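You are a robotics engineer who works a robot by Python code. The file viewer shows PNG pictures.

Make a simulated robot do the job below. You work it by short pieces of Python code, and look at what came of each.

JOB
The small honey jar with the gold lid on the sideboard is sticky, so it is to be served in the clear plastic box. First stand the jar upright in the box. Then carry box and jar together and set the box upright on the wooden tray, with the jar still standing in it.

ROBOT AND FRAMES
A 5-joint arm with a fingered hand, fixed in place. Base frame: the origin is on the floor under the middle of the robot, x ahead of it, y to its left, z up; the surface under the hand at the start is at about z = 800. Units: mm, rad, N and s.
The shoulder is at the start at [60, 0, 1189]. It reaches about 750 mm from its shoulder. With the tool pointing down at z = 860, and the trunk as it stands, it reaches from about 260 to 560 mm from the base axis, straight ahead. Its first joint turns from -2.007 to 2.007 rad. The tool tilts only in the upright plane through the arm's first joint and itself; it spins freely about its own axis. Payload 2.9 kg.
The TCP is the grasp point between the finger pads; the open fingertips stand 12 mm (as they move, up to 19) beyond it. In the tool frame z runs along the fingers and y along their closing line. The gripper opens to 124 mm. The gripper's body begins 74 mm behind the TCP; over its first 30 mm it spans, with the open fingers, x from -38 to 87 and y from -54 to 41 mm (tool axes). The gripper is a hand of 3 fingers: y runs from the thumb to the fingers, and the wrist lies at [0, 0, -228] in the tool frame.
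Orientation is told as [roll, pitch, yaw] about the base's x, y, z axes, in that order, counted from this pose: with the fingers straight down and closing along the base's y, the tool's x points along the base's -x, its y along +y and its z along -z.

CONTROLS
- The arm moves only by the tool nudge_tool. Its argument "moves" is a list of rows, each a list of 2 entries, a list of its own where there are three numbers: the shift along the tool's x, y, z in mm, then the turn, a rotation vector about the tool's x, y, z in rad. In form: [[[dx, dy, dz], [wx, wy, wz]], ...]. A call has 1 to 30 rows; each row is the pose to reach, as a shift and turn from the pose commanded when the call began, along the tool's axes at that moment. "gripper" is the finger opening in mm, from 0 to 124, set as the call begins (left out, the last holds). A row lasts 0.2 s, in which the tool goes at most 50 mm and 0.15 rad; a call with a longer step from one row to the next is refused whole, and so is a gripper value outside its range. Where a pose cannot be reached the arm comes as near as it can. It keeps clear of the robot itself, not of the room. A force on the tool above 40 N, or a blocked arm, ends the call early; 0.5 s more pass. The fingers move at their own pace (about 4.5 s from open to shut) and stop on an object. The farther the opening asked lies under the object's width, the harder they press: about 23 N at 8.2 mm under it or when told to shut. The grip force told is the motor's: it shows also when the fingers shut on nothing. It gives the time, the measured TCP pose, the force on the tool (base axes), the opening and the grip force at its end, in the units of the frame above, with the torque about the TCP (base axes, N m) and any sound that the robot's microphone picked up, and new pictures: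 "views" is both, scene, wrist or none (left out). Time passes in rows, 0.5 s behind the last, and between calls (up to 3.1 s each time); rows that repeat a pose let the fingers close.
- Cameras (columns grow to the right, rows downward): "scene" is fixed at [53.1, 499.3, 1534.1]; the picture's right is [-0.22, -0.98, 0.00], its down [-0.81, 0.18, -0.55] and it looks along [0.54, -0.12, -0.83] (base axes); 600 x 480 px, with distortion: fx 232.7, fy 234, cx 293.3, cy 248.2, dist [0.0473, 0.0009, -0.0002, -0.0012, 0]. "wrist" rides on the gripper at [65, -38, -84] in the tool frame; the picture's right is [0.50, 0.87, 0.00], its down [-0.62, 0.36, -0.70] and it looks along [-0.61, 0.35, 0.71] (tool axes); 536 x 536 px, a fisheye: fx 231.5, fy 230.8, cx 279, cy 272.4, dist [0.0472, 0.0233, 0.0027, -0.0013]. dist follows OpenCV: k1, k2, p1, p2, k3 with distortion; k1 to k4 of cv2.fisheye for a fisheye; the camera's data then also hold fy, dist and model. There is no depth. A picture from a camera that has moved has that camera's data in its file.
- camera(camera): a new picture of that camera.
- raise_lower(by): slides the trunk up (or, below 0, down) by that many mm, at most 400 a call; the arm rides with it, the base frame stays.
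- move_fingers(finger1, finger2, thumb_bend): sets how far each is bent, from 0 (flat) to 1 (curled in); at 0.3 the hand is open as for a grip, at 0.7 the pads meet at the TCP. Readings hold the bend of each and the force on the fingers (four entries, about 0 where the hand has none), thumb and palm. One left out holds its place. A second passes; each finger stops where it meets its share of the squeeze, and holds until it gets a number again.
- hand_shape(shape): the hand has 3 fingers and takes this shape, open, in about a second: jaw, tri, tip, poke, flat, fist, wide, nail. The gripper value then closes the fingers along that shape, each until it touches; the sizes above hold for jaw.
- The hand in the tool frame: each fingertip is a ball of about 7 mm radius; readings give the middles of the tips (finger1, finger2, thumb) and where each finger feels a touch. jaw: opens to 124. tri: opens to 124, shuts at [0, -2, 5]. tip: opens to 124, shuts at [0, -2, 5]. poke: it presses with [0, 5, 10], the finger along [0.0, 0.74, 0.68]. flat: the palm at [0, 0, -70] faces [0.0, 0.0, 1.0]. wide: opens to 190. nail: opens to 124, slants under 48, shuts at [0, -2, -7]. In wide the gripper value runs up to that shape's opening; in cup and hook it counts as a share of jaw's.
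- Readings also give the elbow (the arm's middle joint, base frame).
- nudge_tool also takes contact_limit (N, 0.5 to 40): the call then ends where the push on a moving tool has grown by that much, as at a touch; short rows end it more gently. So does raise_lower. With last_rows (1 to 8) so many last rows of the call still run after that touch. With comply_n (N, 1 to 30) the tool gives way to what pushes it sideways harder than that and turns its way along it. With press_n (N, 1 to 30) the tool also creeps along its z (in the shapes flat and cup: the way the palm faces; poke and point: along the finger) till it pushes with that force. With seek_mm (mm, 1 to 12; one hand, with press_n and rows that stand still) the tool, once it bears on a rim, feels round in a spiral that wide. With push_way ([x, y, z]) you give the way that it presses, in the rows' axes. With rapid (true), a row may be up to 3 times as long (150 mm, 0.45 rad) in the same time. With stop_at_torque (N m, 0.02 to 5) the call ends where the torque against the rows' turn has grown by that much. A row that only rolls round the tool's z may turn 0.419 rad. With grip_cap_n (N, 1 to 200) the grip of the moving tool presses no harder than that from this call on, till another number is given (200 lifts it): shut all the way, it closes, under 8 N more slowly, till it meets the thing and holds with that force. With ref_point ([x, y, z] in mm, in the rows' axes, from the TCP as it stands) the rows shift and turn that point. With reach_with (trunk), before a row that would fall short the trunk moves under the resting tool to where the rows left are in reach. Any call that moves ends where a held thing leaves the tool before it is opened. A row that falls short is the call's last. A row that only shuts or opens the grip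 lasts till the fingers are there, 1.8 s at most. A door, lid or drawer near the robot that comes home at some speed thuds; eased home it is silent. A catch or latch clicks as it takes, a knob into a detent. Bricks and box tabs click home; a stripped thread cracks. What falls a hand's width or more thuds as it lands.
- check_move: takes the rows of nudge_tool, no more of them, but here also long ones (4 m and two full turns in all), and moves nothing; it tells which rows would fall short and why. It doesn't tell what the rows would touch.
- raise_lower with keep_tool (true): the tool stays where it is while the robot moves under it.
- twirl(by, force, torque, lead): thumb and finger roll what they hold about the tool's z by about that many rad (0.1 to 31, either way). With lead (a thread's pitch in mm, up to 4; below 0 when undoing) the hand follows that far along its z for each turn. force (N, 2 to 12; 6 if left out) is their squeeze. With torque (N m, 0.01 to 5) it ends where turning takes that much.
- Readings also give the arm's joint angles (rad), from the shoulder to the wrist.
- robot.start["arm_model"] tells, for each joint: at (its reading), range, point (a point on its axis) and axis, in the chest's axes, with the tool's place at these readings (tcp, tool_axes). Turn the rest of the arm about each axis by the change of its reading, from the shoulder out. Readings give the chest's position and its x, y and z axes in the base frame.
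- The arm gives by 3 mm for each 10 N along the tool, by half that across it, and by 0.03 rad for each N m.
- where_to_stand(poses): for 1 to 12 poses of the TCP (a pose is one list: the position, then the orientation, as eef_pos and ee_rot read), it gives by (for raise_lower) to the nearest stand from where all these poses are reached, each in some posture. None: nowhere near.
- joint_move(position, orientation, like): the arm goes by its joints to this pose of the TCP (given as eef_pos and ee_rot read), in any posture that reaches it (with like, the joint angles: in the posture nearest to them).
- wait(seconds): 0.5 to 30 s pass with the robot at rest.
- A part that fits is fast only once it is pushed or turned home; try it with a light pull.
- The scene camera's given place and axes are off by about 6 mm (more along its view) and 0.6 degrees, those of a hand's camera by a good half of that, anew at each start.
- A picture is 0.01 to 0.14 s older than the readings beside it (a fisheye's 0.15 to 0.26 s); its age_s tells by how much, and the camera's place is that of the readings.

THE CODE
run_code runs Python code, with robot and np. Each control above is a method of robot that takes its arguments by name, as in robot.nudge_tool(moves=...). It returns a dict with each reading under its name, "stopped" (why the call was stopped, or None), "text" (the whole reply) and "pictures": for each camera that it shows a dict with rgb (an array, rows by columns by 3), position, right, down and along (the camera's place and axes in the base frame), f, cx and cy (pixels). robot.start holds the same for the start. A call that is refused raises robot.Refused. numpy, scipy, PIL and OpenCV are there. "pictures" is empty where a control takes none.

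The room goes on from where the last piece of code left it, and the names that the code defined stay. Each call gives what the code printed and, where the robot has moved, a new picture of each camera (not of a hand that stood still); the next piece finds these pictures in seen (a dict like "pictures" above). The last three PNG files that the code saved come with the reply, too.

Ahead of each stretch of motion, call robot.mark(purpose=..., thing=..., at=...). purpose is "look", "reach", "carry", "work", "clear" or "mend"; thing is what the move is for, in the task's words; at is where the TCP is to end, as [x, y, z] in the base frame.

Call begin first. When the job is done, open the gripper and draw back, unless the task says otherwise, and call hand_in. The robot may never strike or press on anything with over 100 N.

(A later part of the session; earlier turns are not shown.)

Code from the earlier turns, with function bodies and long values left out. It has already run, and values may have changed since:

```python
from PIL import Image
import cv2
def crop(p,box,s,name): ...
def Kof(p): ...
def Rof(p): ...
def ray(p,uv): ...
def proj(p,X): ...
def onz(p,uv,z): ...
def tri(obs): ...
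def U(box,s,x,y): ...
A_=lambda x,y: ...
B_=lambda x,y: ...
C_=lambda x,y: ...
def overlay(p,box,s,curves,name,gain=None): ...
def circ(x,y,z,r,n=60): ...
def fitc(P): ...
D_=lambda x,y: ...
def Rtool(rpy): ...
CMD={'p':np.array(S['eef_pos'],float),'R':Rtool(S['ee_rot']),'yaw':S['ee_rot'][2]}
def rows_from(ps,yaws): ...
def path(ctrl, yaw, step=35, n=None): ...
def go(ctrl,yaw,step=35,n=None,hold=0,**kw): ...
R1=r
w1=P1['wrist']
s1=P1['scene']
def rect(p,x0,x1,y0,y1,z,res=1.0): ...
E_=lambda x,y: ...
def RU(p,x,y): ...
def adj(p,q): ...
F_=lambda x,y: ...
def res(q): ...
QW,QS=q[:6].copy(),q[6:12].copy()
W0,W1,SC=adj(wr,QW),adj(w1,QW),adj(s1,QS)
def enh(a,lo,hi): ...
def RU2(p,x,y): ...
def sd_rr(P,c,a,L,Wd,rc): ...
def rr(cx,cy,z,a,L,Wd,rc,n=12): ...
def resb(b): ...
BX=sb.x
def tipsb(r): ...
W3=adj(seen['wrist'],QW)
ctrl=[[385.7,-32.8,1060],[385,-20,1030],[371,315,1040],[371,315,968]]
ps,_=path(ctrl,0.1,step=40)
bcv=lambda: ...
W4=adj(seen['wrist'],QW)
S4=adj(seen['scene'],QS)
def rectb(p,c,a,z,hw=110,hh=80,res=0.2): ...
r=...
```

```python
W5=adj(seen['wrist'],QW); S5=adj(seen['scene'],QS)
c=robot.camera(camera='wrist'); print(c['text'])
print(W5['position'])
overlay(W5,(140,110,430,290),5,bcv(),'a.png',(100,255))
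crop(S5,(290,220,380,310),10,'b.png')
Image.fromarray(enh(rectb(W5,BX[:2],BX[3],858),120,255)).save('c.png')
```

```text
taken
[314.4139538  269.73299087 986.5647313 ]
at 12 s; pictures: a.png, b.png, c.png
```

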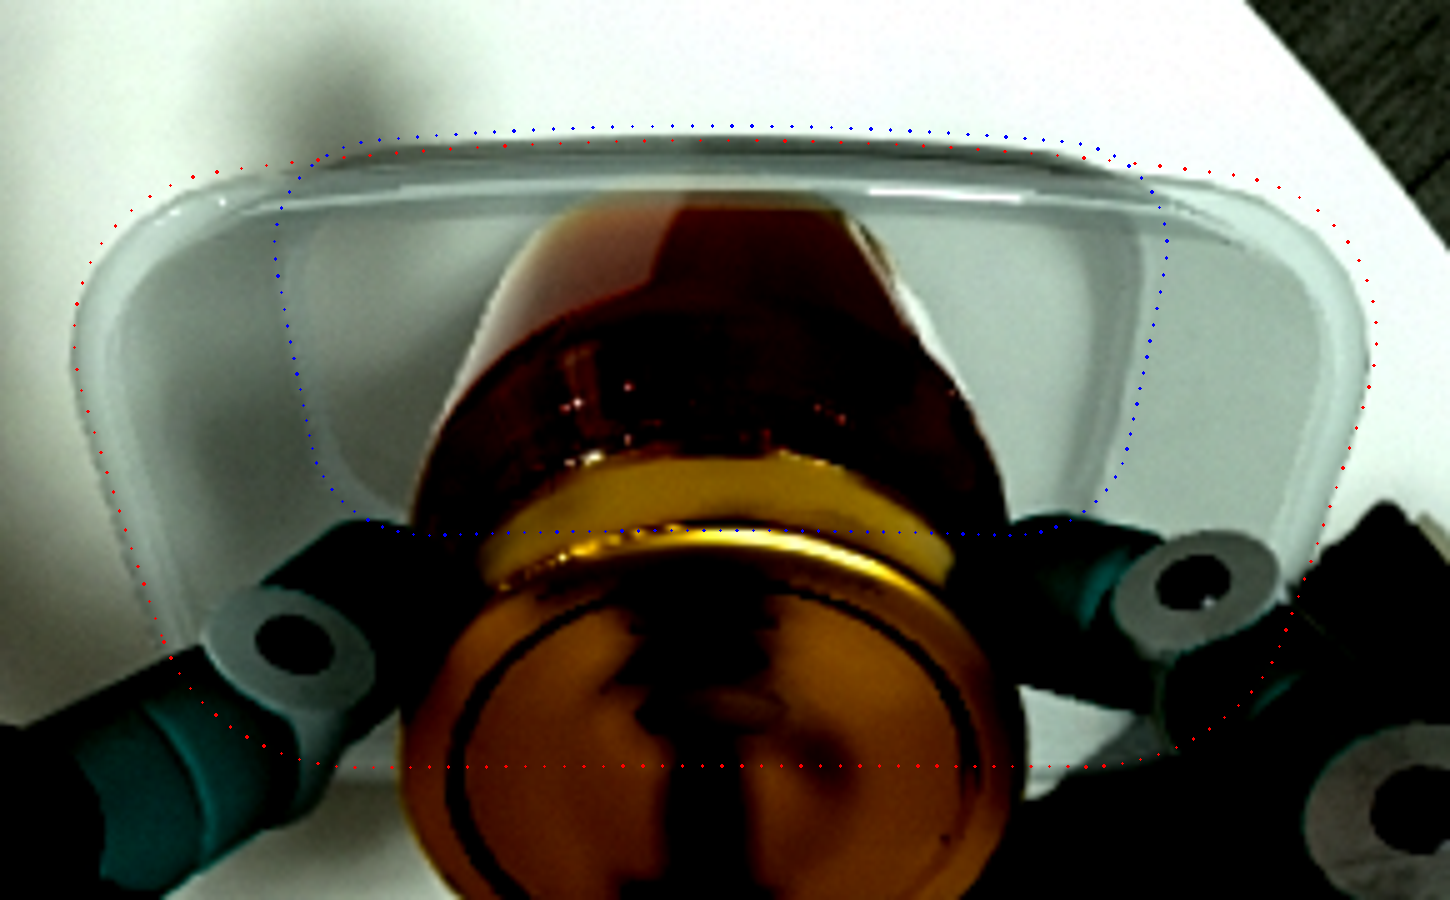

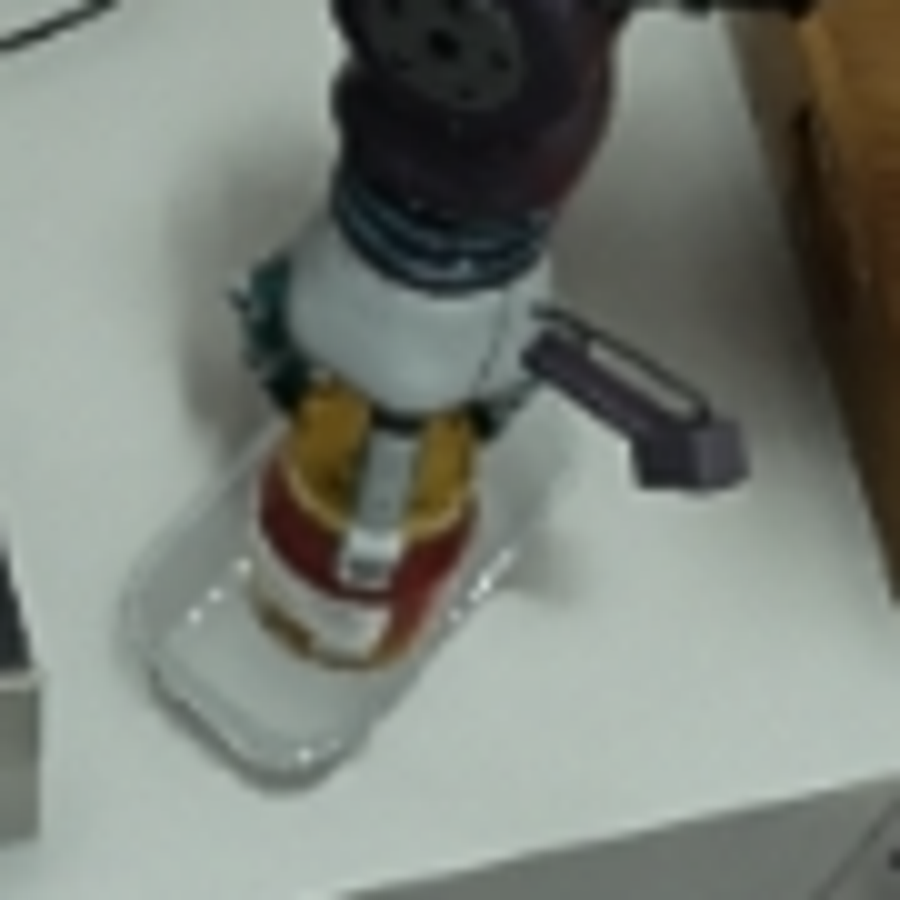

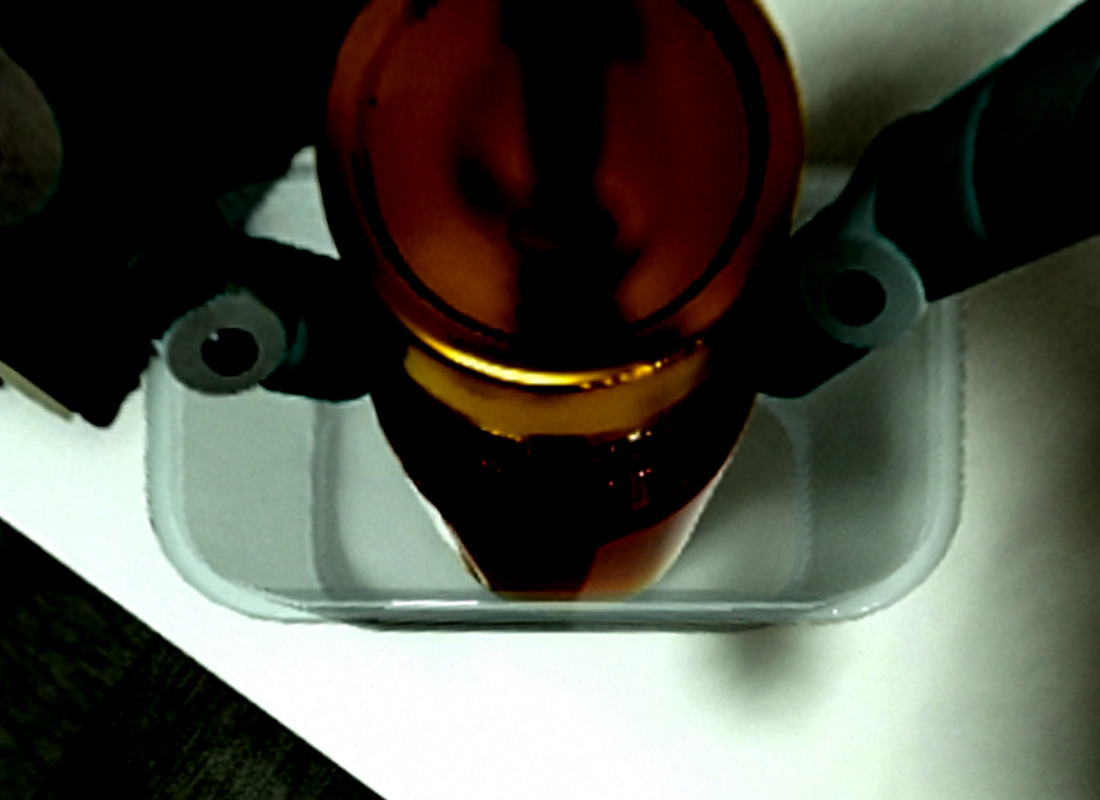

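```python
r=go([[372.2,313.4,888]],0.1,n=8,contact_limit=4.5)
R6=r
```

```text
time: 13.4
eef_pos: [370.9, 314.6, 906.6]
ee_rot: [-0.001, -0.001, 0.102]
wrist_force: [-0.2, -0.5, -1.4]
ft_torque: [0.02, -0.07, -0.01]
grip_width: 54.2
gripper_force: 22.4
shape: jaw
bend: [0.53, 0.55, 0.52]
finger forces: [20.7, 18.3, 0.0, 0.0, 19.9, 0.1]
fingertips: [[28.9, 17.1, 3.2], [-26.7, 15.0, 3.9], [0.3, -32.8, 4.5]]
touch: [[26.1, 14.6, 3.5], [-23.7, 14.4, 4.5], [-0.1, -29.8, 3.6]]
joint angles: [-0.787, 1.093, 0.0, 1.395, 0.0, 0.654, -0.885]
elbow: [254.8, 196.3, 1293.1]
joints allow a turn about the tool's z of: [3.84, -2.094]
trunk travel left (down, up): [-730.0, 260.0]
chest position: [1.7, 2.9, 1188.3]
chest axes: [[1.0, 0.0, -0.0008], [0.0, 1.0, -0.0026], [0.0008, 0.0026, 1.0]]
stopped in row 4: the force on the tool changed by as much as was asked; the commanded pose now lies on the row's line, as far along as the tool got
at 13 s; pictures: scene, wrist
```

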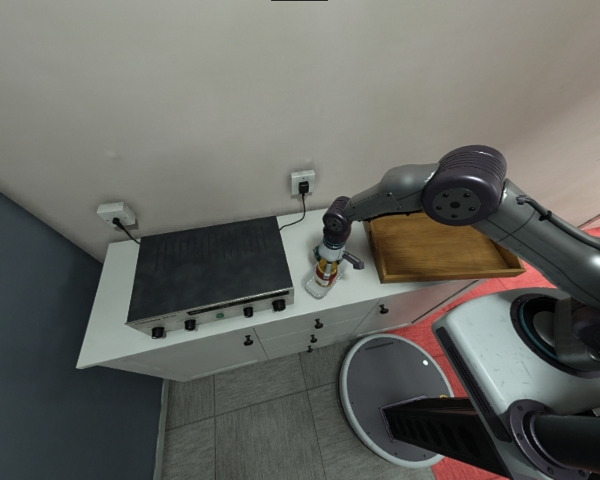

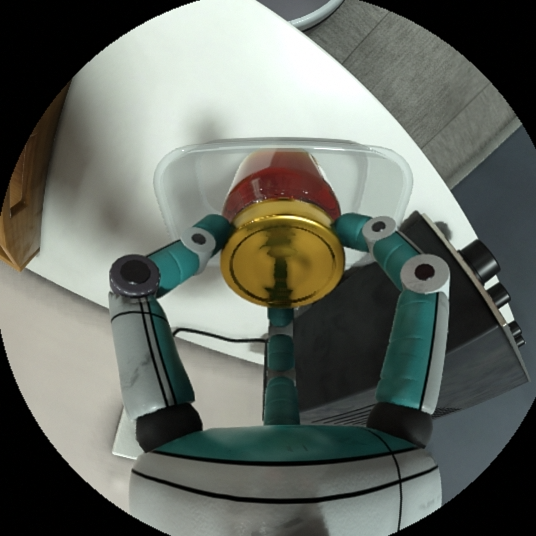

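```python
W6=adj(seen['wrist'],QW); S6=adj(seen['scene'],QS); print(W6['position'])
for i in range(2):
    w=robot.wait(seconds=0.5); print({k:w[k] for k in w if 'force' in k or 'torque' in k or k=='eef_pos'})
# tray floor height from the wood grain, between wrist views
def hp(a):
    g=cv2.cvtColor(a,cv2.COLOR_RGB2GRAY).astype(np.float32); g=np.log(g+5); return cv2.GaussianBlur(g,(0,0),1.2)-cv2.GaussianBlur(g,(0,0),6)
for pa,pb,nm in ((W1,W3,'1-3'),(W0,W1,'0-1'),(W0,W3,'0-3')):
    out=[]
    for z in range(796,822,1):
        a=hp(rect(pa,370,460,-200,-110,z))[8:-8,8:-8]; b=hp(rect(pb,370,460,-200,-110,z))[8:-8,8:-8]
        out.append((round(float(np.corrcoef(a.ravel(),b.ravel())[0,1]),2),z))
    print(nm,sorted(out)[-3:])
def avg(cam,n=6):
    ps=[robot.camera(camera=cam)['pictures'][cam] for i in range(n)]
    p=adj(ps[-1],QW if cam=='wrist' else QS); p['rgb']=np.mean([x['rgb'] for x in ps],0).round().astype(np.uint8); return p
W6=avg('wrist'); S6=avg('scene')
im=Image.new('RGB',(1100,1300))
im.paste(Image.fromarray(enh(rectb(W4,BX[:2],BX[3],803,hh=65),100,240)),(0,0)); im.paste(Image.fromarray(enh(rectb(W6,BX[:2],BX[3],803,hh=65),100,240)),(0,650)); im.save('a.png')
im=Image.new('RGB',(1100,1300))
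im.paste(Image.fromarray(enh(rectb(W0,BX[:2],BX[3],803,hh=65),140,255)),(0,0)); im.paste(Image.fromarray(enh(rectb(SC,BX[:2],BX[3],803,hh=65),100,200)),(0,650)); im.save('b.png')
overlay(W3,(450,280,530,350),13,[],'c.png',(60,240))
```

```text
[314.00506772 270.44347527 985.75596525]
{'eef_pos': [370.9, 314.6, 906.6], 'wrist_force': [-1.0, -0.7, -2.8], 'mean force': [-0.15, -0.52, -2.02], 'ft_torque': [-0.02, -0.09, 0.01], 'gripper_force': 22.9, 'finger forces': [20.8, 18.3, 0.0, 0.0, 20.0, 0.0]}
{'eef_pos': [370.9, 314.6, 906.7], 'wrist_force': [0.5, 0.4, -3.0], 'mean force': [0.12, -0.76, -2.34], 'ft_torque': [-0.02, -0.08, -0.03], 'gripper_force': 23.1, 'finger forces': [20.8, 18.2, 0.0, 0.1, 20.0, 0.1]}
1-3 [(0.47, 818), (0.47, 819), (0.48, 817)]
0-1 [(0.66, 808), (0.66, 809), (0.66, 810)]
0-3 [(0.59, 810), (0.59, 811), (0.59, 812)]
at 14 s; pictures: scene, wrist, a.png, b.png, c.png
```

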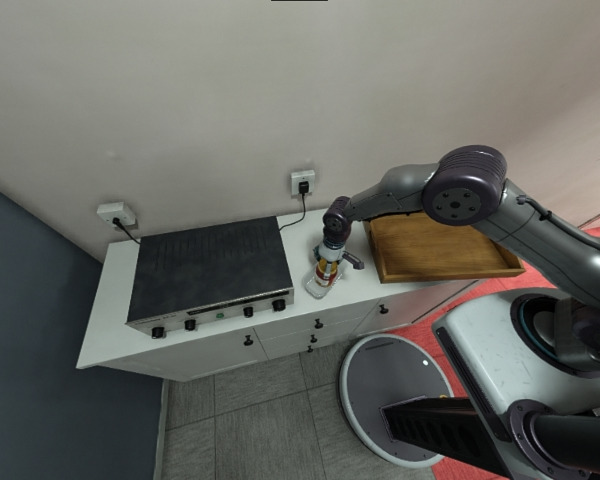

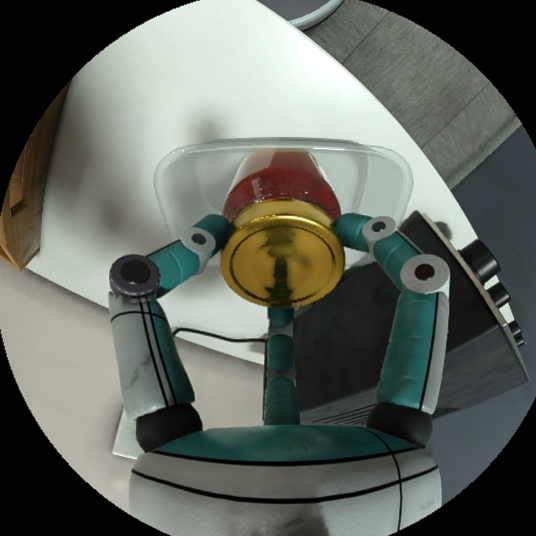

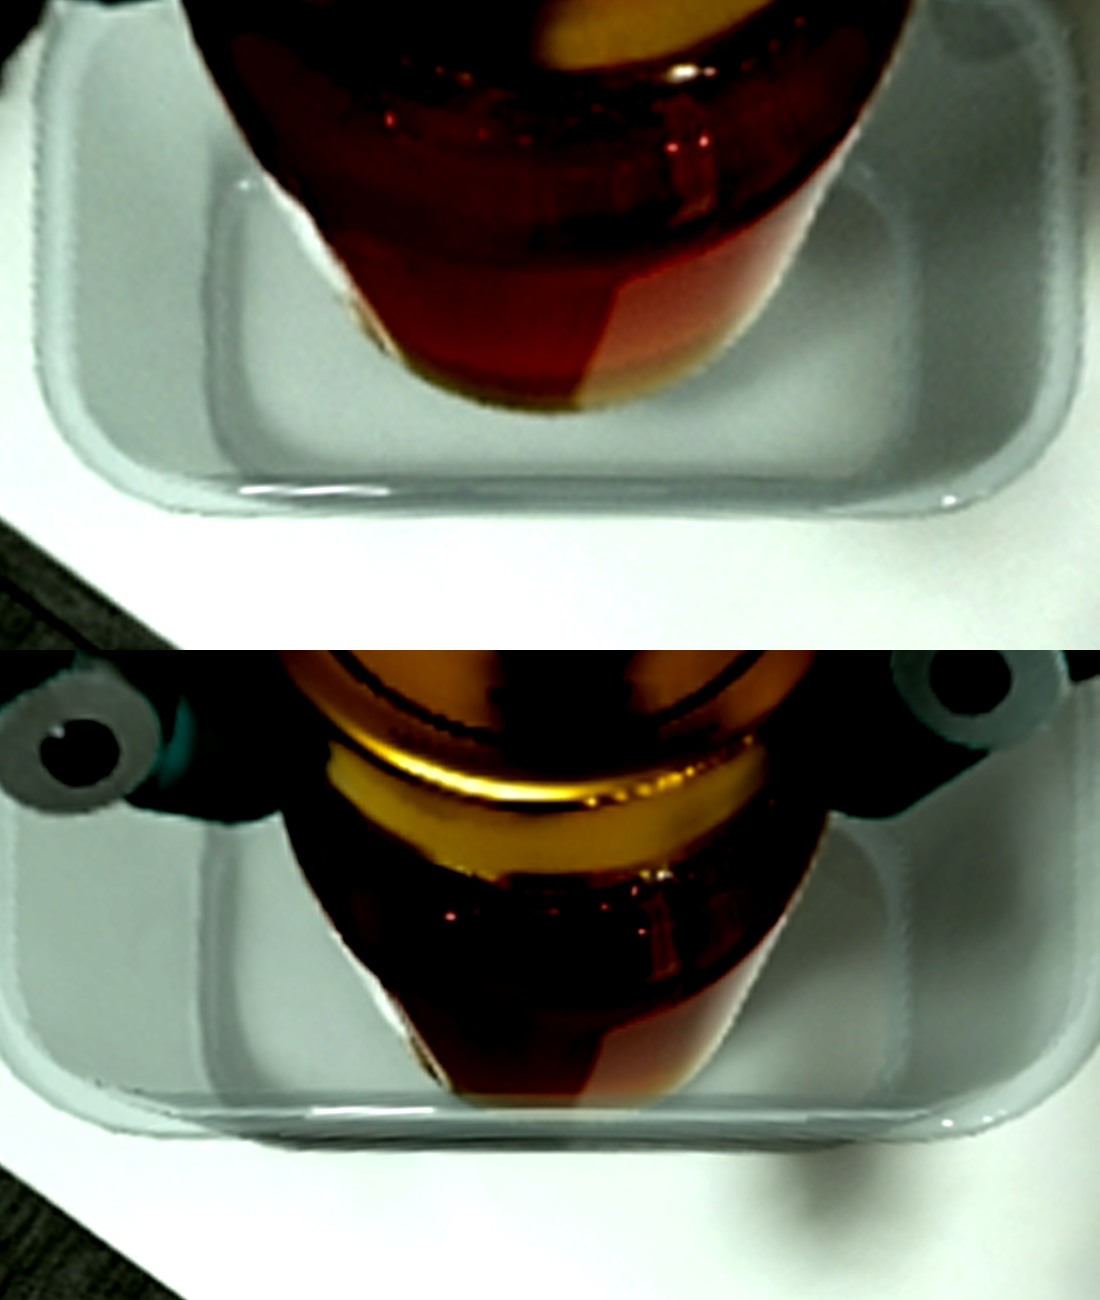

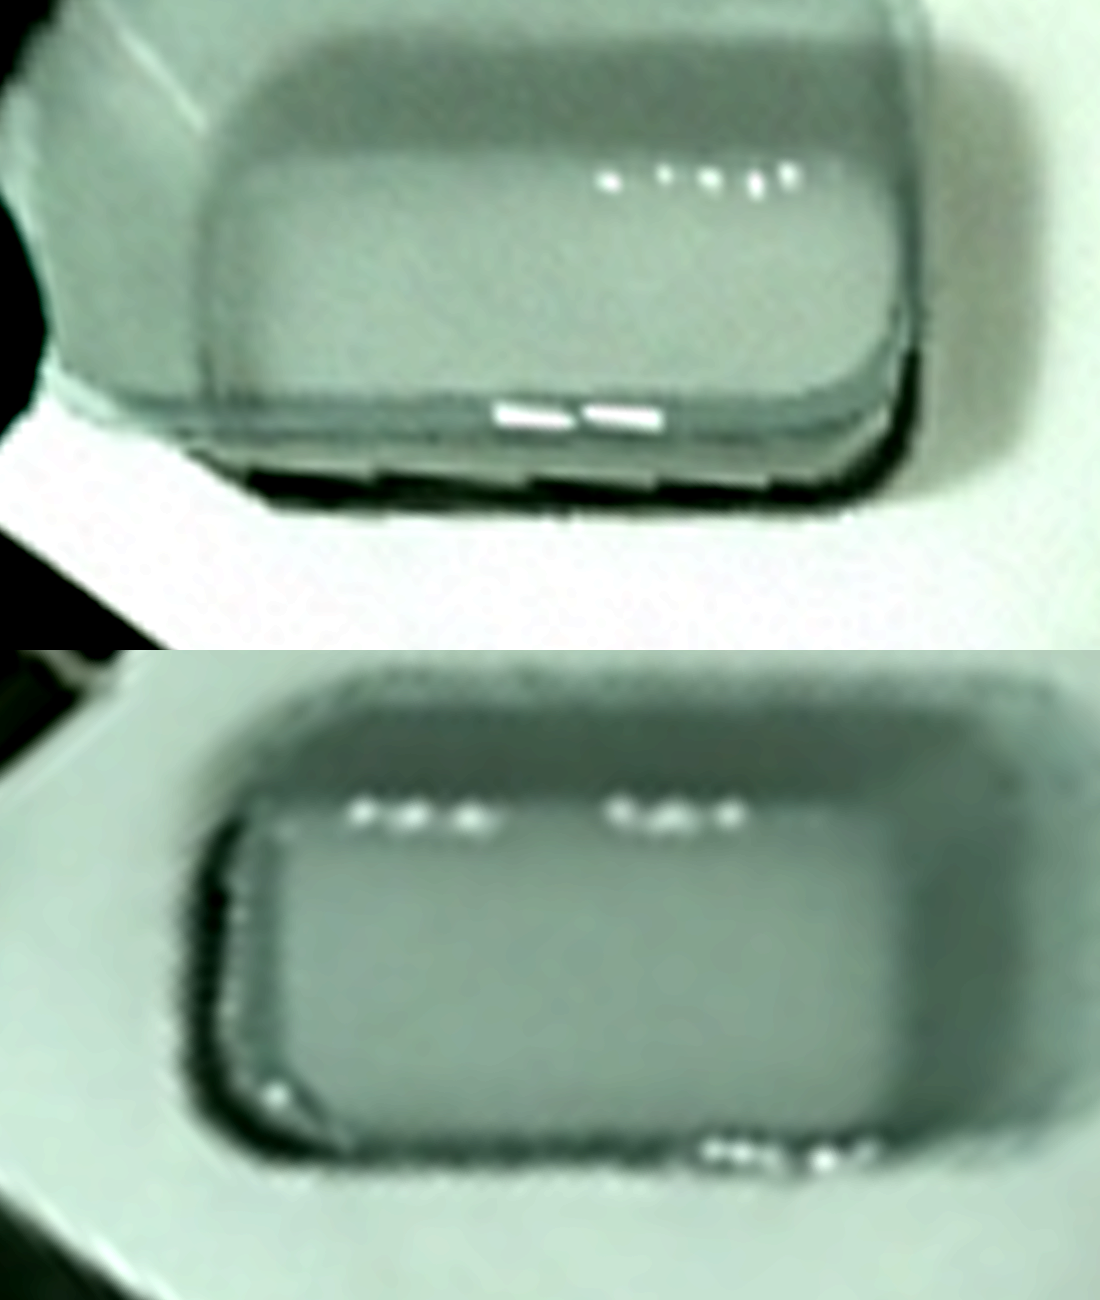

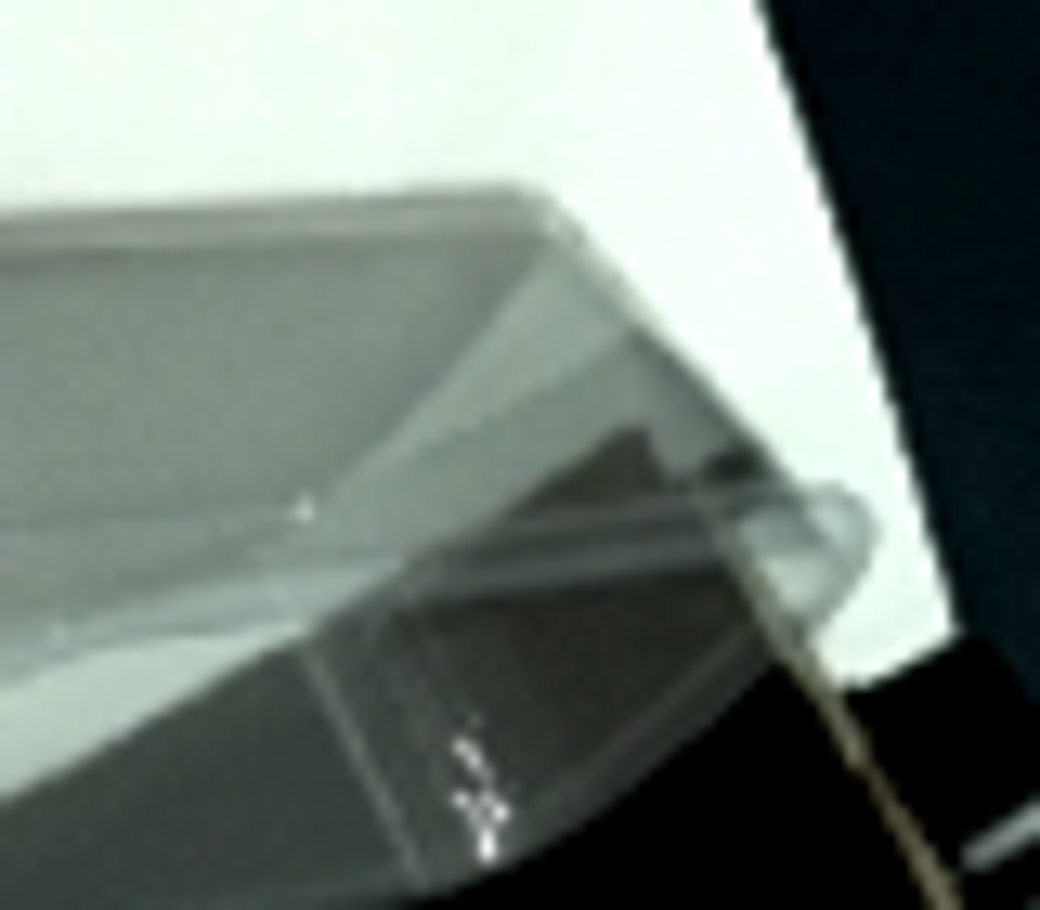

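```python
robot.mark(purpose='carry',thing='honey jar',at=[371,314,899])
r=robot.nudge_tool(moves=[[[0,0,0],[0,0,0]]]*5,press_n=9)
print(r['text']); R7=r
```

```text
time: 15.9
eef_pos: [371.4, 315.0, 904.9]
ee_rot: [0.001, -0.003, 0.102]
wrist_force: [0.2, -1.6, 3.6]
mean force: [-0.5, -0.56, 2.61]
ft_torque: [-0.03, -0.1, -0.03]
grip_width: 54.5
gripper_force: 23.2
shape: jaw
bend: [0.53, 0.55, 0.52]
finger forces: [20.8, 18.5, 0.1, 0.1, 20.4, 0.0]
fingertips: [[28.9, 17.1, 3.2], [-26.7, 15.0, 3.9], [0.3, -32.8, 4.5]]
touch: [[26.1, 14.9, 4.3], [-24.4, 14.4, 3.9], [1.3, -29.8, 4.3]]
joint angles: [-0.789, 1.096, 0.0, 1.389, 0.0, 0.654, -0.883]
elbow: [256.6, 199.3, 1294.1]
joints allow a turn about the tool's z of: [3.84, -2.094]
trunk travel left (down, up): [-730.0, 260.0]
chest position: [0.6, 3.2, 1188.9]
chest axes: [[1.0, 0.0, -0.0003], [0.0, 1.0, -0.0021], [0.0003, 0.0021, 1.0]]
at 16 s; pictures: scene, wrist
```

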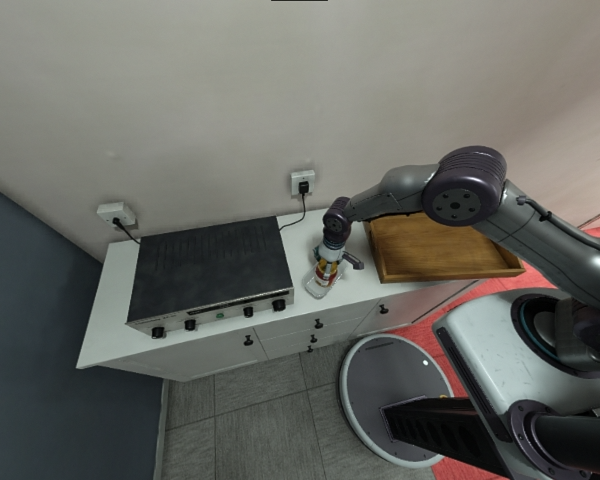

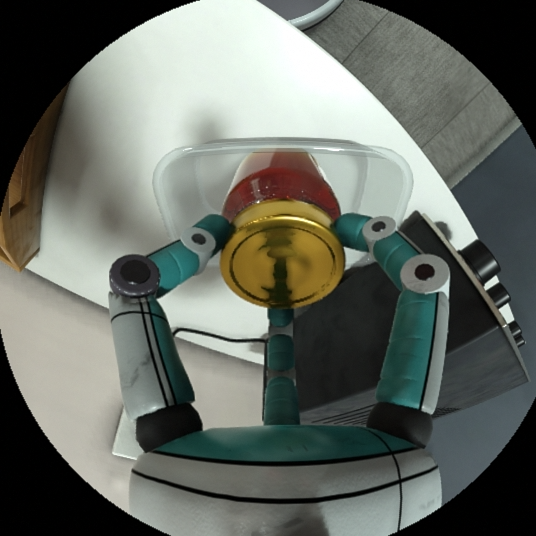

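```python
W7=avg('wrist'); print(W5['position'],W6['position'],W7['position'])
def shift(pa,pb,box):
    a=cv2.cvtColor(pa['rgb'],cv2.COLOR_RGB2GRAY).astype(np.float32); b=cv2.cvtColor(pb['rgb'],cv2.COLOR_RGB2GRAY).astype(np.float32)
    t=a[box[1]:box[3],box[0]:box[2]]; M=np.array([[1,0,box[0]],[0,1,box[1]]],np.float32)
    cc,M=cv2.findTransformECC(t,b,M,cv2.MOTION_TRANSLATION,(3,100,1e-6),None,1)
    return (M[:,2]-box[:2]).round(2)
for nm,box in dict(lid=(240,205,325,300),rimL=(148,145,195,195),rimR=(370,140,420,195),jarlow=(235,152,262,185),tray=(5,230,50,280),amp=(465,240,520,310)).items():
    print(nm,shift(W5,W6,box),shift(W6,W7,box))
print('lid since tray',shift(W3,W7,(240,205,325,300)),shift(W4,W7,(240,205,325,300)))
S7=avg('scene')
overlay(S7,(295,235,365,305),13,[],'a.png')
```

```text
[314.4139538  269.73299087 986.5647313 ] [314.10523845 270.4436675  985.85620748] [312.20831365 271.33906548 985.35957137]
lid [-0.08 -0.16] [-0.1   0.67]
rimL [-0.73  0.07] [-0.9   0.26]
rimR [-0.61  0.2 ] [0.07 0.22]
jarlow [-0.34 -0.08] [-0.71  0.51]
tray [-0.39  0.27] [-0.47  0.25]
amp [-0.75  0.35] [0.02 0.35]
lid since tray [ 0.1  -0.01] [-0.25  0.82]
at 16 s; pictures: a.png
```

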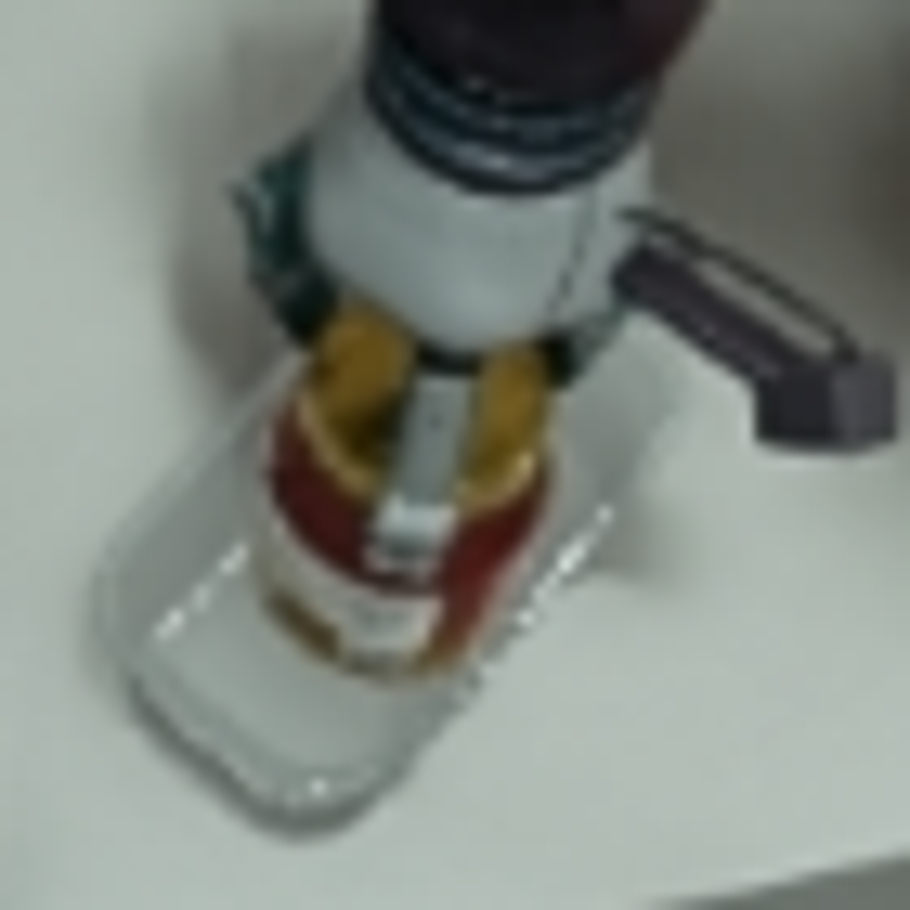

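```python
robot.mark(purpose='clear',thing='honey jar',at=[371,315,905])
r=robot.nudge_tool(moves=[[[0,0,0],[0,0,0]]],gripper=76); print(r['text']); R8=r
```

```text
time: 17.9
eef_pos: [371.0, 314.7, 906.6]
ee_rot: [-0.001, -0.001, 0.102]
wrist_force: [0.3, -0.4, 0.2]
mean force: [0.05, 0.15, -0.95]
ft_torque: [0.0, 0.03, 0.02]
grip_width: 75.2
gripper_force: 0.1
shape: jaw
bend: [0.46, 0.45, 0.45]
finger forces: [0.0, 0.0, 0.0, 0.1, 0.1, 0.0]
fingertips: [[39.0, 21.5, 4.3], [-38.5, 21.2, 4.8], [0.4, -45.7, 3.9]]
joint angles: [-0.789, 1.093, 0.0, 1.389, 0.0, 0.658, -0.883]
elbow: [254.3, 192.6, 1297.0]
joints allow a turn about the tool's z of: [3.84, -2.094]
trunk travel left (down, up): [-730.0, 260.0]
chest position: [1.0, 3.7, 1188.9]
chest axes: [[1.0, 0.0, -0.0006], [0.0, 1.0, -0.0025], [0.0006, 0.0025, 1.0]]
at 18 s; pictures: scene, wrist
```

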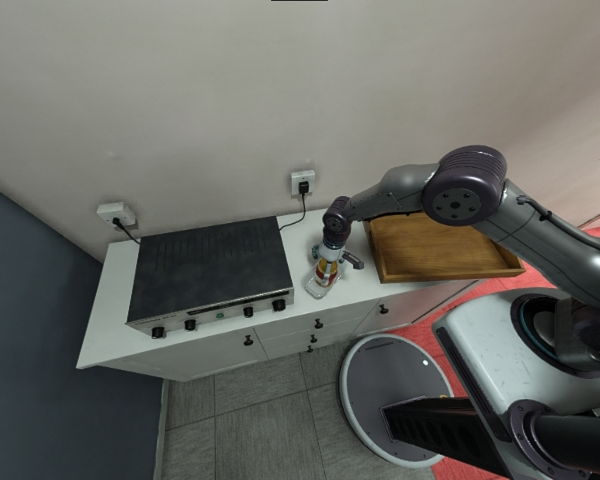

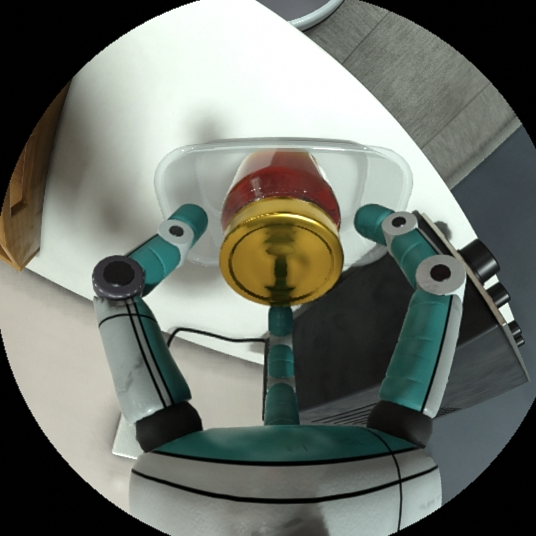

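```python
W8=avg('wrist'); print(W8['position'], 'lid',shift(W7,W8,(245,210,320,295)))
Image.fromarray(enh(rectb(W8,BX[:2],BX[3],859),90,255)).save('a.png')
def fingerpt(p,r,uv,ang,off):
    R=Rtool(r['ee_rot']); o=R.T@(p['position']-r['eef_pos']); d=R.T@ray(p,uv)
    e=np.array([np.cos(ang),np.sin(ang),0]); n=np.array([-e[1],e[0],0]); n*=np.sign(n@o)
    X=o+d*(off-n@o)/(n@d); return round(X@e,1),round(X[2],1)
for p,r,th,f1 in ((W1,R1,[(124,272),(133,212)],[(441,273),(428,213)]),(W8,R8,[(118,273),(177,231)],[(441,272),(400,223)])):
    print('thumb',[fingerpt(p,r,u,-np.pi/2,o) for u,o in zip(th,(10,8.5))],'f1',[fingerpt(p,r,u,np.pi/6,o) for u,o in zip(f1,(10,8.5))])
# tray floor corners
for u in [(569,180),(1125,268),(515,555),(850,615)]: print(onz(W1,RU(w1,*u),810).round())
for u in [(1078,632),(1120,350),(503,545)]: print(onz(SC,RU(s1,*u),812).round())
print('handle top',tri([(W1,RU(w1,430,460)),(SC,RU(s1,515,462))]))
```

```text
[313.7040761  270.93202898 985.75822548] lid [-0.6  -2.39]
thumb [(np.float64(55.1), np.float64(-41.8)), (np.float64(65.3), np.float64(-15.4))] f1 [(np.float64(55.4), np.float64(-42.5)), (np.float64(64.7), np.float64(-15.6))]
thumb [(np.float64(55.4), np.float64(-42.9)), (np.float64(47.0), np.float64(-17.1))] f1 [(np.float64(52.9), np.float64(-41.4)), (np.float64(51.3), np.float64(-14.7))]
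[609.  68. 810.]
[ 545. -340.  810.]
[334. 107. 810.]
[ 290. -139.  810.]
[ 276. -319.  812.]
[ 478. -348.  812.]
[337.  96. 812.]
handle top (array([381.4, 112.8, 858.1]), [6.5, 6.5])
at 18 s; pictures: a.png
```

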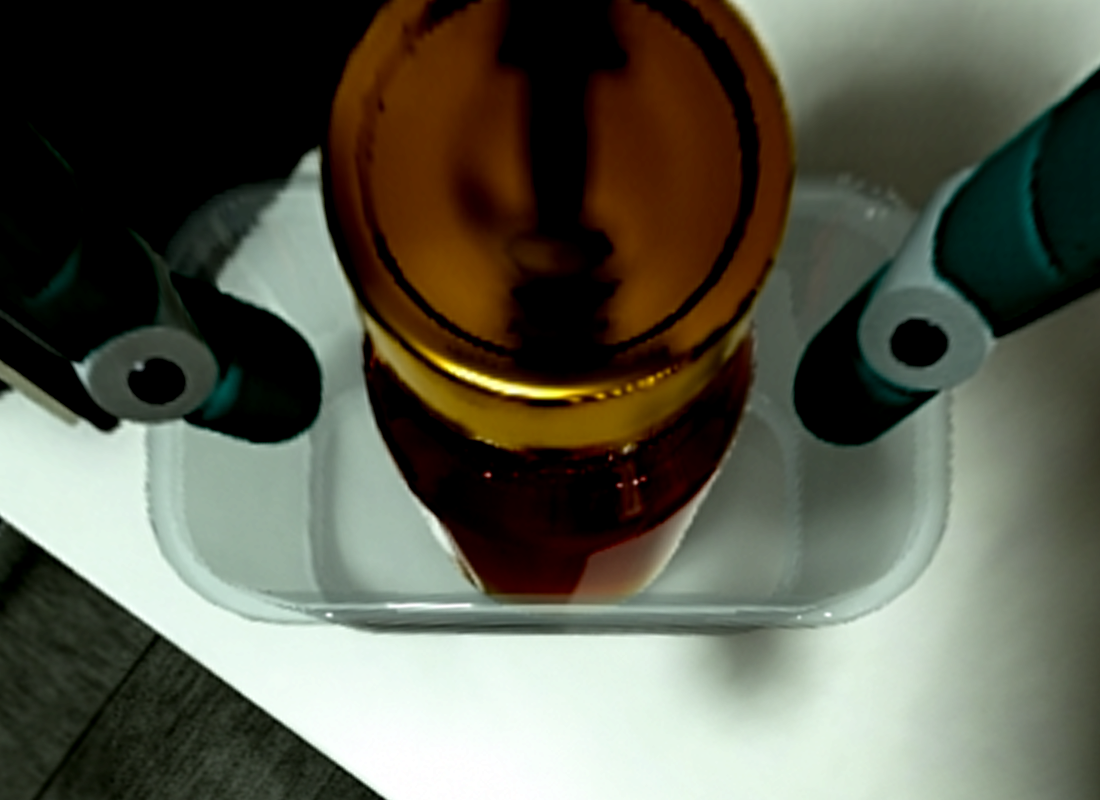

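```python
crop(W1,(90,170,310,470),4,'a.png')
print('thumb link middle',[fingerpt(W1,R1,u,-np.pi/2,0) for u in [(168,425),(157,405),(145,360),(130,315)]])
print('f1 link middle',[fingerpt(W1,R1,u,np.pi/6,0) for u in [(400,425),(410,405),(421,360),(434,315)]])
print('f2',[fingerpt(W1,R1,u,5*np.pi/6,0) for u in [(281,420)]])
def toolpts(r,P): return np.array(r['eef_pos'])+np.array(P)@Rtool(r['ee_rot']).T
for rho,z in ((55,-42),(45,-58),(38,-70)):
    e=np.array([np.cos(5*np.pi/6),np.sin(5*np.pi/6),0]); n=np.array([-e[1],e[0],0])
    print(rho,proj(W1,toolpts(R1,[rho*e+[0,0,z]+s*8.5*n for s in(-1,1)])).round(1).tolist())
# angular width of the thumb's first link
for a,b in (((102,325),(165,322)),((115,385),(184,375))):
    da,db=ray(W1,a),ray(W1,b); print(np.arccos(da@db))
```

```text
thumb link middle [(np.float64(32.0), np.float64(-74.3)), (np.float64(35.7), np.float64(-70.1)), (np.float64(41.8), np.float64(-59.4)), (np.float64(50.2), np.float64(-48.1))]
f1 link middle [(np.float64(32.8), np.float64(-74.7)), (np.float64(36.3), np.float64(-70.5)), (np.float64(42.3), np.float64(-59.9)), (np.float64(50.4), np.float64(-48.4))]
f2 [(np.float64(44.0), np.float64(-60.7))]
55 [[296.1, 389.7], [265.3, 389.8]]
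45 [[298.5, 414.6], [263.4, 414.7]]
38 [[300.6, 437.7], [261.7, 437.8]]
0.2512559856550459
0.27190516175319995
at 18 s; pictures: a.png
```

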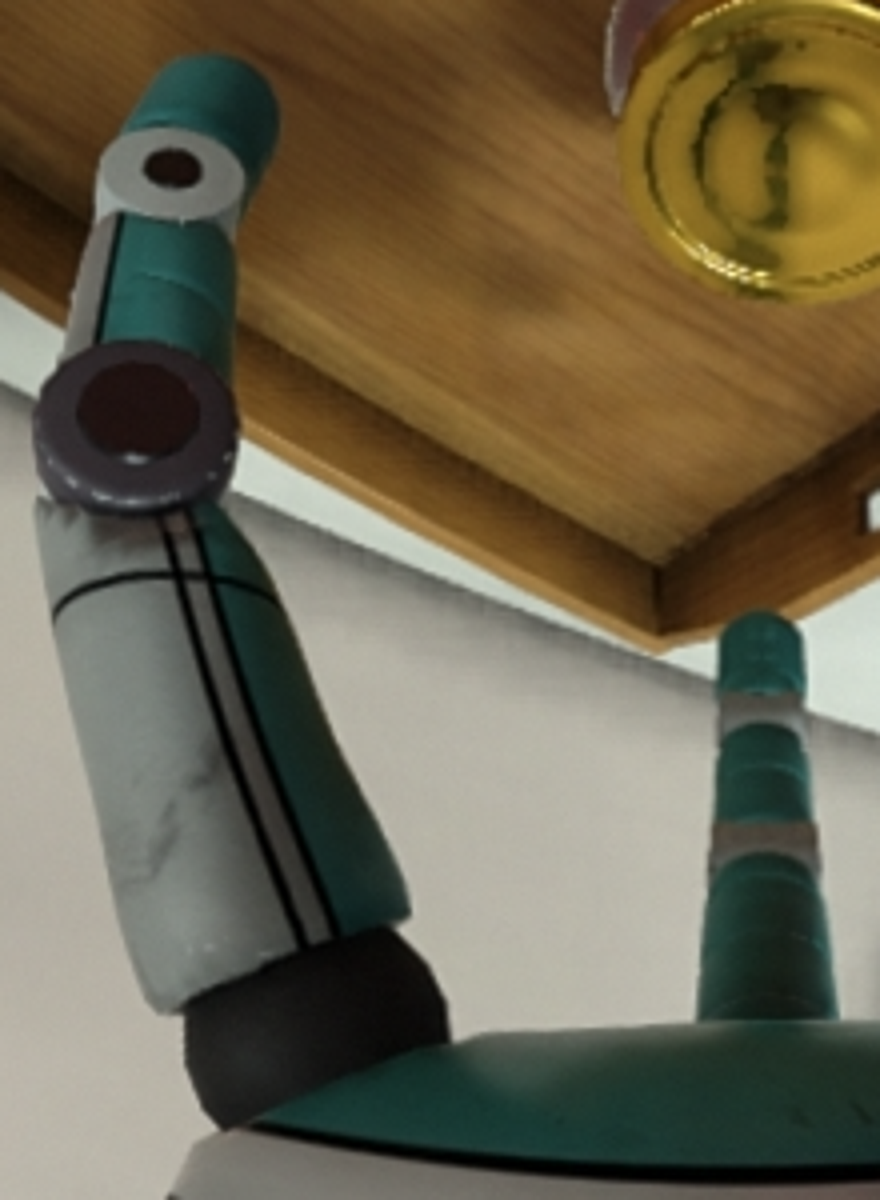

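```python
a=BX[3]; eu=np.array([np.sin(a),-np.cos(a),0]); ev=np.array([np.cos(a),np.sin(a),0])
BC=np.array([BX[0],BX[1],0])+0.0*eu+0.2*ev
print('box centre',BC,'a',a)
G_=lambda x,y:proj(W8,np.array([BX[0],BX[1],859])+(x*.2-110)*eu+(80-y*.2)*ev)[0]
for z in (907,908,909,910): print(z,fitc([onz(W8,G_(*u),z) for u in [(322,160),(335,70),(360,275),(450,368),(560,402),(680,362),(765,268),(795,170),(780,75),(740,5),(378,5)]]))
JC=np.array([371.3,315.0])
def finger_chain(rt):
    mid=np.array([55,-42.]); tip=np.array([rt,5.]); dj=np.array([49+(rt-45)*16/24,-15.5]); pts=[]
    for p,q,ra in (([32,-74.5],mid,9),(mid,dj,8.3),(dj,tip,7.6)):
        for t in np.linspace(0,1,15): pts.append([*(np.array(p)*(1-t)+q*t),ra])
    return np.array(pts)
def clear(p,yaw,rts):
    R=Rtool([0,0,yaw]); oj=[];ob=[]
    for ang,rt in zip((np.pi/6,5*np.pi/6,-np.pi/2),rts):
        c=finger_chain(rt); P=p+np.c_[c[:,0]*np.cos(ang),c[:,0]*np.sin(ang),c[:,1]]@R.T
        d=np.linalg.norm(P[:,:2]-JC,axis=1)
        dj=np.minimum(np.hypot(np.maximum(d-29,0),np.maximum(P[:,2]-908.5,0)),np.hypot(np.maximum(d-34.5,0),np.maximum(P[:,2]-886,0)))-c[:,2]
        db=np.hypot(sd_rr(P,BC[:2],a,161,90.5,24),np.maximum(np.abs(P[:,2]-857.5)-2,0))-c[:,2]
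        oj.append(round(float(dj.min()),1)); ob.append(round(float(db.min()),1))
    return oj,ob
for z in (852,855,858):
    for u0 in (30,35,40,45): print(z,u0,clear(BC+u0*eu+[0,0,z],a,(61,61,88-u0)))
print(CMD['p'])
```

```text
box centre [371.01101639 315.26593629   0.        ] a 0.6298758697705115
907 (array([374.1, 315.2,  29.4]), np.float64(0.8))
908 (array([373.4, 314.7,  29.1]), np.float64(0.8))
909 (array([372.6, 314.1,  28.7]), np.float64(0.8))
910 (array([371.8, 313.5,  28.3]), np.float64(0.8))
852 30 ([0.3, 0.2, 28.3], [-0.7, -0.7, -0.3])
852 35 ([1.6, 1.5, 32.7], [-0.7, -0.7, 0.5])
852 40 ([3.5, 3.4, 37.3], [-0.7, -0.7, 1.1])
852 45 ([5.9, 5.8, 41.9], [-0.7, -0.7, 1.6])
855 30 ([1.7, 1.5, 29.8], [-0.6, -0.6, -0.2])
855 35 ([2.9, 2.7, 34.1], [-0.6, -0.6, 0.3])
855 40 ([4.6, 4.5, 38.5], [-0.6, -0.6, 0.6])
855 45 ([6.9, 6.7, 43.0], [-0.6, -0.6, 1.0])
858 30 ([3.1, 3.0, 31.5], [-0.4, -0.4, -0.2])
858 35 ([4.2, 4.0, 35.6], [-0.4, -0.4, 0.1])
858 40 ([5.8, 5.6, 39.9], [-0.4, -0.4, 0.2])
858 45 ([7.8, 7.7, 44.3], [-0.4, -0.4, 0.3])
[370.9 314.6 906.6]
at 18 s; pictures: none, as the robot has not moved
```

```python
CMD.update(p=np.array([371.2,314.7,906.3]),R=Rtool([0,0,0.102]),yaw=0.102)
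JC=np.array([372.6,314.1])
G=BC+40*eu+[0,0,853]
ctrl=[G+[0,0,54],G+[0,0,50],G]
ps,ys=path(ctrl,a,n=13); ok=True
for i,(p,y) in enumerate(zip(ps,ys)):
    rt=min(69,45+13.5*0.2*(i+1)); c=clear(p,y,(rt,)*3); print(p.round(),round(y,2),round(rt),c); ok&=min(c[0]+c[1])>2
chk=robot.check_move(moves=rows_from(ps,ys))['text']; print(chk)
if ok and 'every row' in chk:
    robot.mark(purpose='reach',thing='clear plastic box',at=G.round().tolist())
    R9=go(ctrl,a,n=13,gripper=124)
```

```text
[372. 314. 906.] 0.11 48 ([11.4, 10.3, 11.6], [39.2, 34.3, 39.4])
[374. 310. 906.] 0.14 50 ([10.9, 13.1, 17.4], [38.2, 34.6, 39.3])
[378. 306. 906.] 0.17 53 ([9.1, 16.0, 24.3], [37.0, 34.9, 38.9])
[382. 300. 906.] 0.22 56 ([7.0, 18.4, 33.1], [35.5, 35.0, 35.0])
[387. 293. 904.] 0.28 58 ([5.8, 20.4, 43.1], [32.8, 33.9, 32.1])
[392. 287. 899.] 0.34 61 ([4.5, 21.0, 52.0], [26.7, 29.4, 29.0])
[394. 284. 890.] 0.4 64 ([5.3, 21.0, 55.1], [17.6, 22.2, 24.6])
[394. 283. 880.] 0.46 67 ([8.3, 19.7, 50.8], [9.3, 15.9, 21.7])
[395. 283. 872.] 0.51 69 ([7.6, 14.4, 46.2], [4.7, 12.0, 21.2])
[395. 283. 864.] 0.56 69 ([5.9, 9.6, 42.0], [4.1, 8.9, 20.1])
[395. 283. 858.] 0.6 69 ([4.7, 5.9, 38.8], [4.5, 6.8, 19.1])
[395. 283. 854.] 0.62 69 ([4.0, 3.5, 36.9], [4.7, 5.3, 18.3])
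[395. 283. 853.] 0.63 69 ([3.7, 2.7, 36.3], [4.8, 4.8, 17.8])
every row is in reach
fingertips at the last pose, as now bent (base frame): [[350.0, 277.0, 845.0], [413.0, 323.0, 844.0], [421.0, 246.0, 845.0]]
time: 21.0
eef_pos: [395.8, 281.7, 849.3]
ee_rot: [-0.003, 0.002, 0.629]
wrist_force: [-0.4, 0.2, -0.3]
ft_torque: [-0.02, -0.04, -0.03]
grip_width: 122.5
gripper_force: 0.0
shape: jaw
bend: [0.3, 0.3, 0.31]
finger forces: [0.1, 0.0, 0.0, 0.1, 0.0, 0.0]
fingertips: [[59.4, 34.3, 5.1], [-59.5, 34.7, 4.1], [-0.3, -69.0, 4.8]]
joint angles: [-0.696, 1.241, 0.0, 1.346, 0.0, 0.557, -1.503]
elbow: [279.2, 185.7, 1252.8]
joints allow a turn about the tool's z of: [4.363, -1.396]
trunk travel left (down, up): [-730.0, 260.0]
chest position: [1.1, 3.6, 1188.9]
chest axes: [[1.0, 0.0, -0.0007], [0.0, 1.0, -0.0024], [0.0007, 0.0024, 1.0]]
at 21 s; pictures: scene, wrist
```

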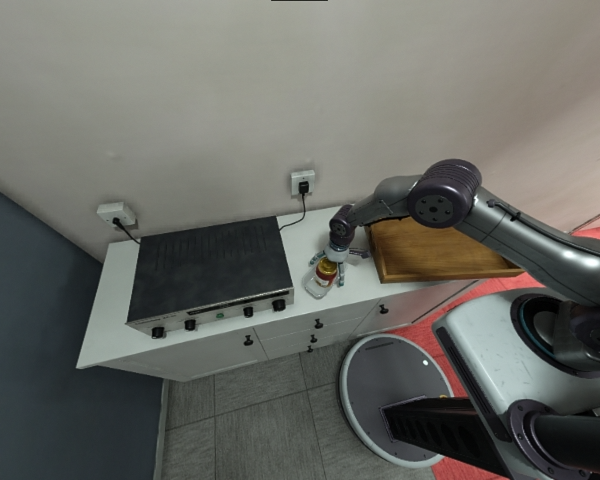

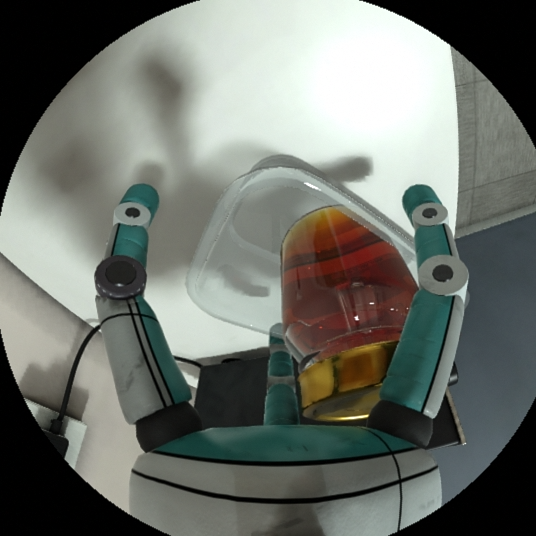

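```python
W9=avg('wrist',3); S9=avg('scene',4); print(W9['position'])
T=tipsb(R9); print('tips u,v,z',np.c_[(T-BC)@eu,(T-BC)@ev,T[:,2]].round(1), 'tcp',(R9['eef_pos']-BC)@eu,(R9['eef_pos']-BC)@ev)
print(clear(np.array(R9['eef_pos']),a,(61,61,48)))
overlay(W9,(170,140,480,440),4,[(rr(BC[0],BC[1],859,a,161,90.5,24),'red'),(circ(*JC,908.5,28.8),'lime'),(circ(*JC,816,33),'blue')],'a.png')
overlay(S9,(295,230,375,305),12,[],'b.png')
```

```text
[367.58001788 214.44421616 929.04568305]
tips u,v,z [[  7.4 -59.1 844.2]
 [  7.1  59.8 845. ]
 [110.7   0.5 844.7]] tcp 41.7264676387987 0.2601647657575799
([2.9, 2.4, 36.5], [-1.1, -0.6, 3.2])
at 21 s; pictures: a.png, b.png
```

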